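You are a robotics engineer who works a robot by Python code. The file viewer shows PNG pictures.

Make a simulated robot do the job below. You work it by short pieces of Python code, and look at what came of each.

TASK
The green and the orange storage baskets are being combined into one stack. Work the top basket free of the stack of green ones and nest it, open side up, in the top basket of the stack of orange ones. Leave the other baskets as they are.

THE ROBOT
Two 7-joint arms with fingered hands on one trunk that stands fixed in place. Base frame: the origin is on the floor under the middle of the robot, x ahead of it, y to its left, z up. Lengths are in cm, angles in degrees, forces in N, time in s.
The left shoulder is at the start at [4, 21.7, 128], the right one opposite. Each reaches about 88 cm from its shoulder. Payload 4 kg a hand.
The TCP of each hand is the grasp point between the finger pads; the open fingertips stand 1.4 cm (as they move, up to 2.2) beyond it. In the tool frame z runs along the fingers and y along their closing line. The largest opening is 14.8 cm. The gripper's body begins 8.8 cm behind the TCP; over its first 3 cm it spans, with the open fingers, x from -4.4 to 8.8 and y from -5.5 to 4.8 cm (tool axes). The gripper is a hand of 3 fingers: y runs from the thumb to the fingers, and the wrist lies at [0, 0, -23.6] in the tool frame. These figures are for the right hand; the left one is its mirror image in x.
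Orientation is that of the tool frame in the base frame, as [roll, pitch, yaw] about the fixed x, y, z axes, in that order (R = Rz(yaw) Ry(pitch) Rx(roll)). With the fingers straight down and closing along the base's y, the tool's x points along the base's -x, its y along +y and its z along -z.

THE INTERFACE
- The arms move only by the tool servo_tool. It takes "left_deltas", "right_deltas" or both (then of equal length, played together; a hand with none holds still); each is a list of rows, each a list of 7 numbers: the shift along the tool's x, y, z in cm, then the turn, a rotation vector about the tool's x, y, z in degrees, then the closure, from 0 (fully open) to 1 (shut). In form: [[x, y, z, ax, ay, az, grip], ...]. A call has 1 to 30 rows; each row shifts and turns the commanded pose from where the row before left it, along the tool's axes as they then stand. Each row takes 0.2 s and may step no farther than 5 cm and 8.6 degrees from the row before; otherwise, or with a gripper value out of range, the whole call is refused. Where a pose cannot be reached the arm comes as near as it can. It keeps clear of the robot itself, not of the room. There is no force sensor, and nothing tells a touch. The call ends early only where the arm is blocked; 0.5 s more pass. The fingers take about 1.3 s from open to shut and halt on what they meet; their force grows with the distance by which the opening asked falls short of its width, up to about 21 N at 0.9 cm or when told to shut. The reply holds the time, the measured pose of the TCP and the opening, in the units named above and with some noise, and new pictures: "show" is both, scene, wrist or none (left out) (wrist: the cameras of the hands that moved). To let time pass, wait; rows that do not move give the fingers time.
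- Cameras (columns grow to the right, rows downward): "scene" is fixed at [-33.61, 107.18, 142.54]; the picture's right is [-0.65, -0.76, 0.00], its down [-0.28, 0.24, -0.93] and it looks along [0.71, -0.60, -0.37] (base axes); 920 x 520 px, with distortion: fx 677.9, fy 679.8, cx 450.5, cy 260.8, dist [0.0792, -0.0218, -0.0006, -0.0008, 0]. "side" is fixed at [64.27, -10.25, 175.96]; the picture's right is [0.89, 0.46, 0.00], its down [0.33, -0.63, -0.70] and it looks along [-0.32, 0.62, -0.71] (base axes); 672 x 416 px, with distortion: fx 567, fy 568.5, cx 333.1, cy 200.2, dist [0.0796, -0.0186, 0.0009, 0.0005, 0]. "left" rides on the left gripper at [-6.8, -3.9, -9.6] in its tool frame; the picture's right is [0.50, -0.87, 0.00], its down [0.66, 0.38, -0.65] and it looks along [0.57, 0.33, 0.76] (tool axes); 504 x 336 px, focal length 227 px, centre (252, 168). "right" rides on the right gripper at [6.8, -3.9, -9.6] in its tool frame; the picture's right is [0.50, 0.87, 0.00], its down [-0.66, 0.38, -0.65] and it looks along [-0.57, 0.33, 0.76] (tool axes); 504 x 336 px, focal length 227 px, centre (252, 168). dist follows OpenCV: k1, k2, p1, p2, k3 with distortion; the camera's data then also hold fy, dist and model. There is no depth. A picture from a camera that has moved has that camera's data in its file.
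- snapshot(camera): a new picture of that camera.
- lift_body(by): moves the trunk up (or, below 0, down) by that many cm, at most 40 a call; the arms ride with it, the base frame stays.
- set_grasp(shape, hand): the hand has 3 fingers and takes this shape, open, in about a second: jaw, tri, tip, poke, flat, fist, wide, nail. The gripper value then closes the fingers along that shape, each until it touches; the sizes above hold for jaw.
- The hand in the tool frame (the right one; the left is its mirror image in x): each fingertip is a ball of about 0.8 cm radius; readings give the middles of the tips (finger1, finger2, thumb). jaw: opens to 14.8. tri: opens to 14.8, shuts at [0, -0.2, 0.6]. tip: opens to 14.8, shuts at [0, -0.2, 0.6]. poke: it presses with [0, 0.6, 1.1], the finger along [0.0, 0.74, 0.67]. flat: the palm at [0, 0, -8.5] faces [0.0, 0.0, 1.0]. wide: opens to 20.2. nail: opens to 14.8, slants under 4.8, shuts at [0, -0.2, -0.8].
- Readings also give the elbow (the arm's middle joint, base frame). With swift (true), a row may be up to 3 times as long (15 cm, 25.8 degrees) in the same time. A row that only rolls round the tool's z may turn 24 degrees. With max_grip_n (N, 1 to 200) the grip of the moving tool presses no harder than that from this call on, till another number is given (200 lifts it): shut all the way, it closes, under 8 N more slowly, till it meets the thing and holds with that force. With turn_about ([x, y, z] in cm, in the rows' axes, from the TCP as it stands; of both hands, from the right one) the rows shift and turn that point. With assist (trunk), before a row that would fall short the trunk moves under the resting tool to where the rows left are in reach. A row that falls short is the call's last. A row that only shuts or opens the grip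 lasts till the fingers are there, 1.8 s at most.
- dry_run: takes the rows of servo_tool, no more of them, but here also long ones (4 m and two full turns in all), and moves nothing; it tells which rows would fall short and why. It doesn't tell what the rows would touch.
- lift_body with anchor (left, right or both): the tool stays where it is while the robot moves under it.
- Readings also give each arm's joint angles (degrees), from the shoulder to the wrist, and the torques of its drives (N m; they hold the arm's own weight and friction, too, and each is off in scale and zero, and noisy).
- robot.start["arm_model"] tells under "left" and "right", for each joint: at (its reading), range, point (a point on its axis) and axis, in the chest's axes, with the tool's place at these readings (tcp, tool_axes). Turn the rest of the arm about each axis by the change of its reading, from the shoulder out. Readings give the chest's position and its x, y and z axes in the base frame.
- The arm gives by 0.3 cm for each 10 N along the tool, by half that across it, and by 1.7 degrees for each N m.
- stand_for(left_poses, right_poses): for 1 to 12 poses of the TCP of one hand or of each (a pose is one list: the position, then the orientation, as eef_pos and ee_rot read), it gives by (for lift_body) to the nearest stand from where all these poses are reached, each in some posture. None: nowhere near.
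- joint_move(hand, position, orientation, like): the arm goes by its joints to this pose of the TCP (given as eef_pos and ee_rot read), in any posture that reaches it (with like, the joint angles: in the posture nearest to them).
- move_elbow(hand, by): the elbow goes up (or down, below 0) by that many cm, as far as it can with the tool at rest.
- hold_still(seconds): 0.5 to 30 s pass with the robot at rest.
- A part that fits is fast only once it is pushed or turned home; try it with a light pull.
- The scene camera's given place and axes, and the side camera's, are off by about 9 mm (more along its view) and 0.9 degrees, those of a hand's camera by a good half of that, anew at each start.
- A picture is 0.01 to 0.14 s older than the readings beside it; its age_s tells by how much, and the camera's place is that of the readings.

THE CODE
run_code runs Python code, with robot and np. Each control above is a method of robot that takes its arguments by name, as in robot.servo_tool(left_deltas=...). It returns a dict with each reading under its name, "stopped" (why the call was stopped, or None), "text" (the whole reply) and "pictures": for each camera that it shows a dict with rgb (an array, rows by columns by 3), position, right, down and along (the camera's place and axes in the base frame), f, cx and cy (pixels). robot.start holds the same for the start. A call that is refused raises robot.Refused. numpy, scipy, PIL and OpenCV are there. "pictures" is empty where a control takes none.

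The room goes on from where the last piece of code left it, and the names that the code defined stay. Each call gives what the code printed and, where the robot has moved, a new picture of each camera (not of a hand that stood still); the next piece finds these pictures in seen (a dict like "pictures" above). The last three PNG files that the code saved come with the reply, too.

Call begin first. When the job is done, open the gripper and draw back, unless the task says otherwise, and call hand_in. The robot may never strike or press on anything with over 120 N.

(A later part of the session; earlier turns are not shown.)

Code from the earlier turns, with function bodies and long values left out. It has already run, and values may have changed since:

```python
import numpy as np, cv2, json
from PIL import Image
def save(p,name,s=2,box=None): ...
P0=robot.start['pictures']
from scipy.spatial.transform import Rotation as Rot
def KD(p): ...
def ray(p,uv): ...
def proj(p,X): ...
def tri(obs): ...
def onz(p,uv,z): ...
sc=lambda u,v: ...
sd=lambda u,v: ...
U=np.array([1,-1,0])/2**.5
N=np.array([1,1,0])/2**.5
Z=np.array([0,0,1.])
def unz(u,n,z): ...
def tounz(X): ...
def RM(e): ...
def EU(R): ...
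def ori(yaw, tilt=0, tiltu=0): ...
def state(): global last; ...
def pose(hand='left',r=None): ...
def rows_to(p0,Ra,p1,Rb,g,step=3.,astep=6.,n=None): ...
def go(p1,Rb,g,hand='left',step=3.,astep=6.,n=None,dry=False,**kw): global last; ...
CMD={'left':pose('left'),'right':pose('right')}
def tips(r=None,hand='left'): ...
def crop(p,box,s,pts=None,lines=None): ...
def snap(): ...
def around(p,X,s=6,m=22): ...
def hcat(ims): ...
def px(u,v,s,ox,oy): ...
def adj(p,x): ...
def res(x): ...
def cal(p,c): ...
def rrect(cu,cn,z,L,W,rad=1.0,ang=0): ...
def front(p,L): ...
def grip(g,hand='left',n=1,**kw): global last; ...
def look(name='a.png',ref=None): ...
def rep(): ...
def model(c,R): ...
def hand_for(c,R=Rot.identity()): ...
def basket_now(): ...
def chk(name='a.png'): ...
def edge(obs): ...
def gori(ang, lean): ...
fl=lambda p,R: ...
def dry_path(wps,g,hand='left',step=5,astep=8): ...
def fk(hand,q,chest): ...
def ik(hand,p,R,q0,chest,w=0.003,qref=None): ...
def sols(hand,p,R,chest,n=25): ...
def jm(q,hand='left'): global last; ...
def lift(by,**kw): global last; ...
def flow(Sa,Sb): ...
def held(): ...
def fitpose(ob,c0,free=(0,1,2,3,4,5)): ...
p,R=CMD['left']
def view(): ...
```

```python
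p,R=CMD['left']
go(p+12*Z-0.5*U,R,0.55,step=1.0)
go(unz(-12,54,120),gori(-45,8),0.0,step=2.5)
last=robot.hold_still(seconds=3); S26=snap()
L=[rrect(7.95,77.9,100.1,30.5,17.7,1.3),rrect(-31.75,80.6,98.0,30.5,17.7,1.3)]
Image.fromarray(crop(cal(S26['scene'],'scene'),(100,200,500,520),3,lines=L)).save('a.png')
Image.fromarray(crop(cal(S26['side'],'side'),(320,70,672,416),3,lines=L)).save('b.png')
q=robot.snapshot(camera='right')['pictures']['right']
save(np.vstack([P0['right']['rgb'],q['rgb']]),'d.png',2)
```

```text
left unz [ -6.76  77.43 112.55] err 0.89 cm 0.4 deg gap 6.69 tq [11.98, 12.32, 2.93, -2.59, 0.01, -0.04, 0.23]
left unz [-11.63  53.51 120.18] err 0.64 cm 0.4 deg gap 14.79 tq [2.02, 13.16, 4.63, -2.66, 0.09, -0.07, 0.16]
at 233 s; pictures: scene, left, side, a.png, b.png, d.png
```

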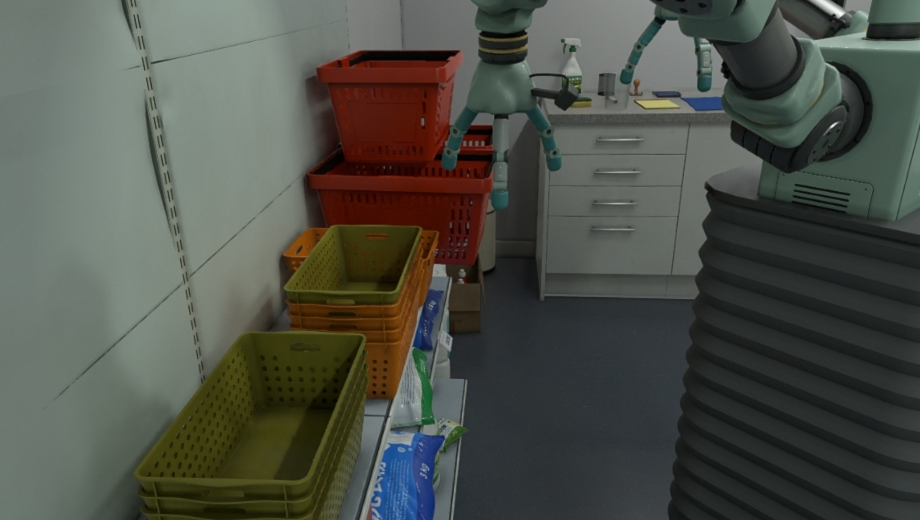

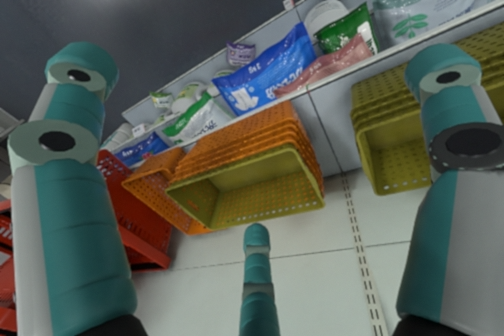

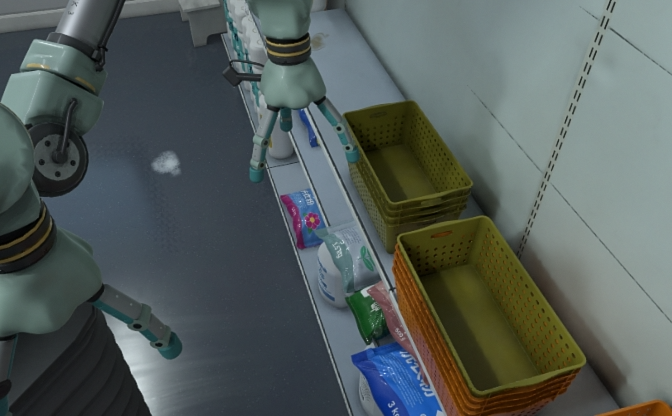

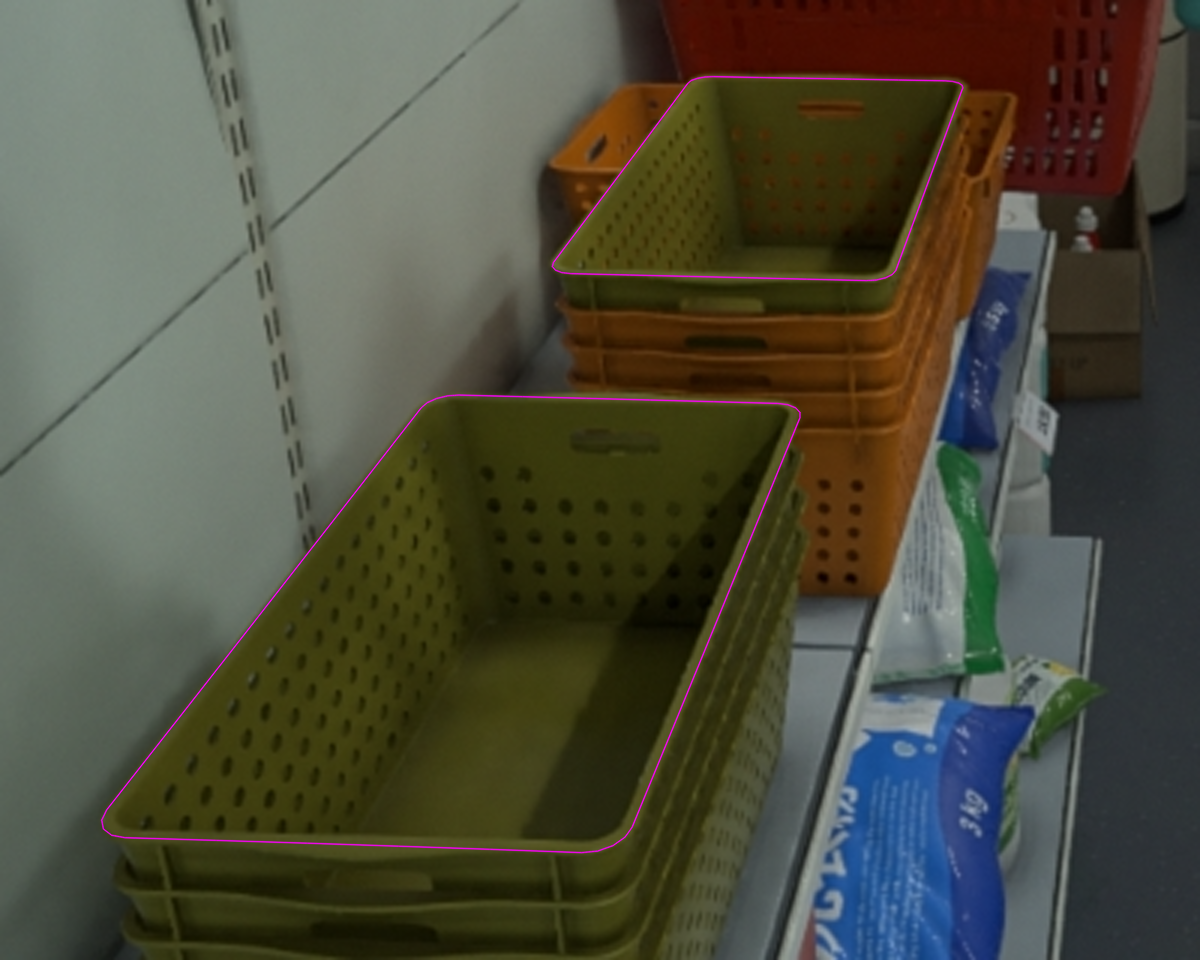

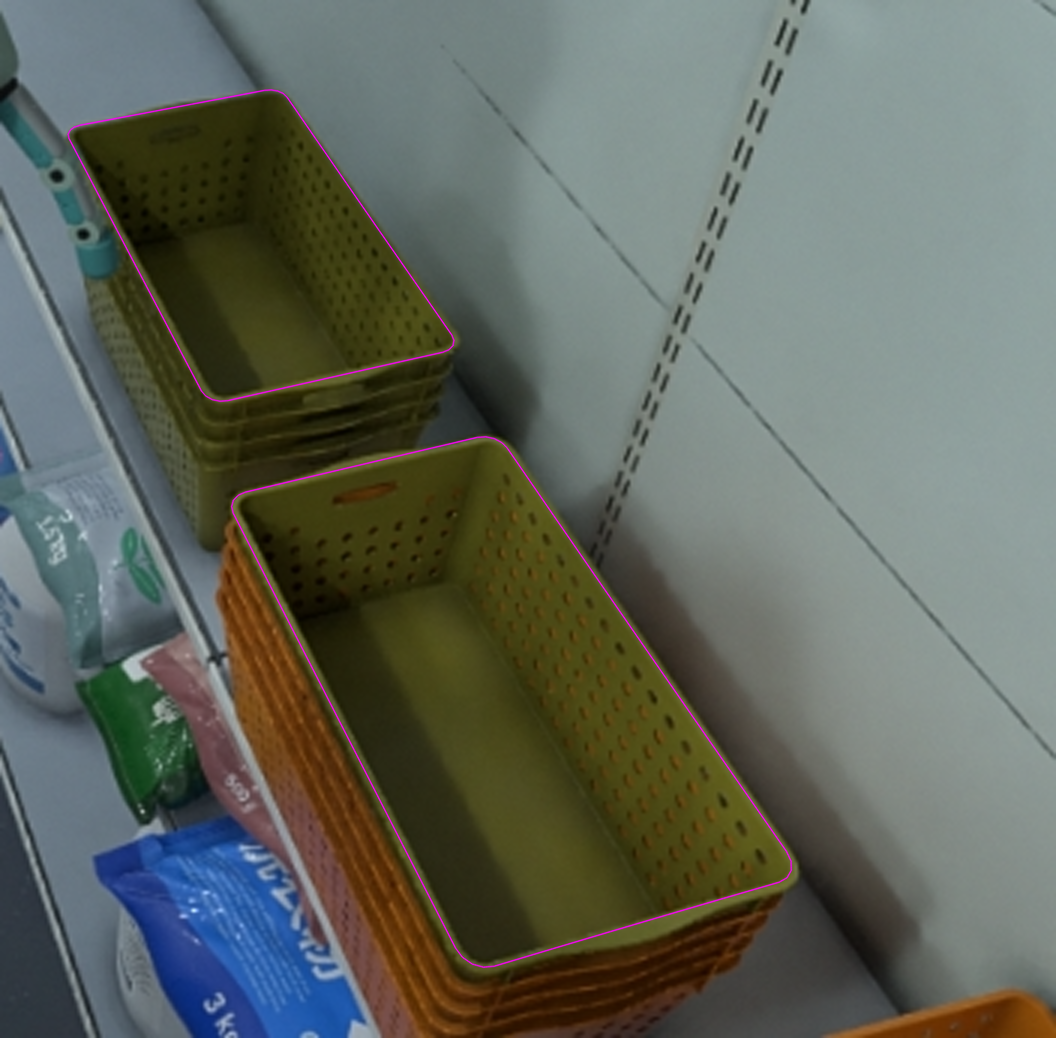

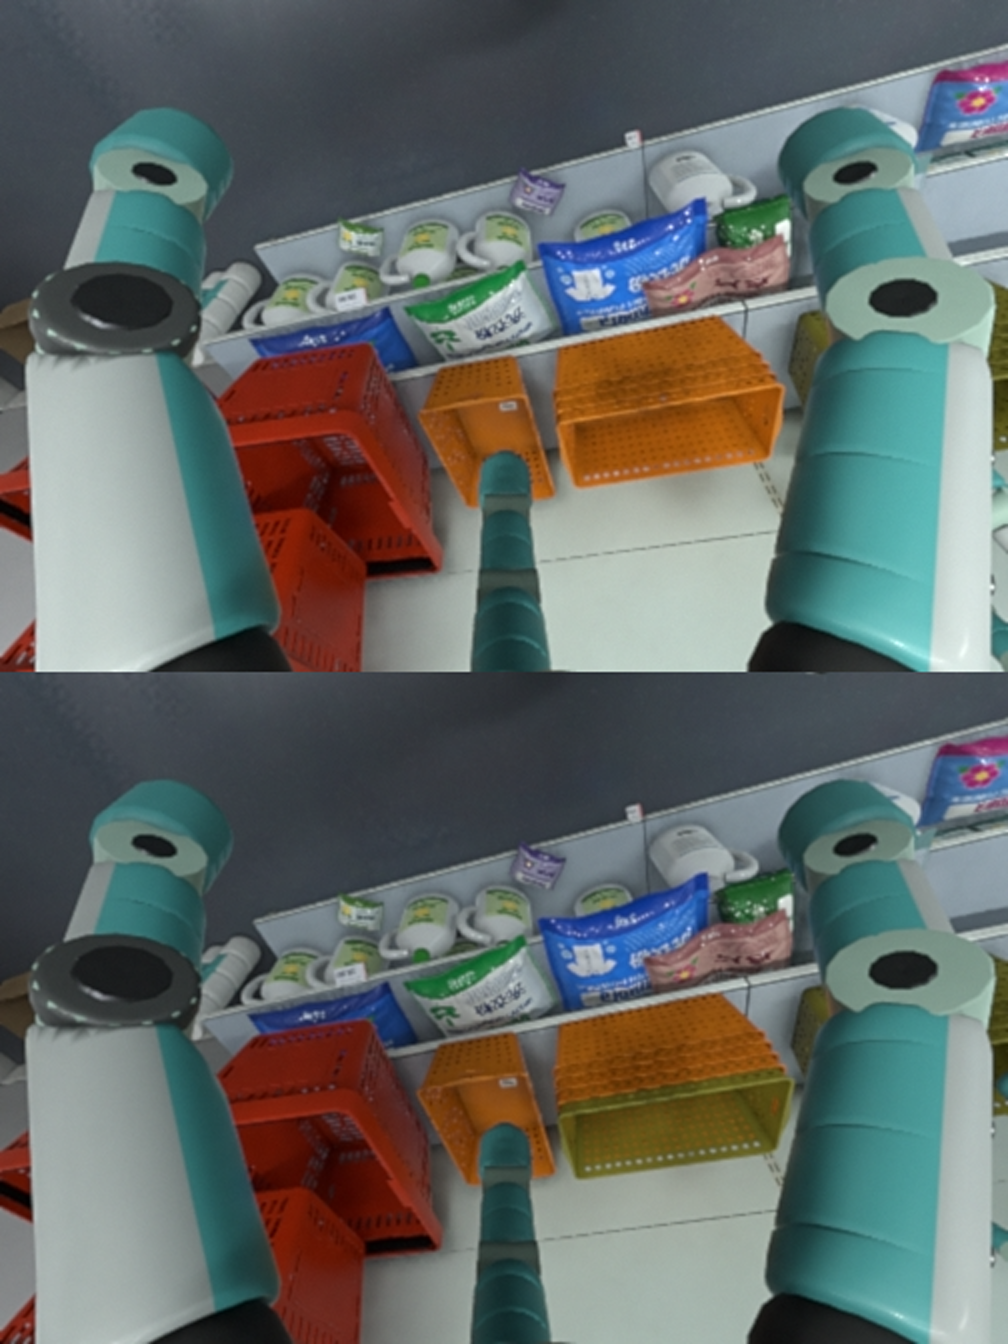

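Request:
hand_in()

```text
Handed in.
```

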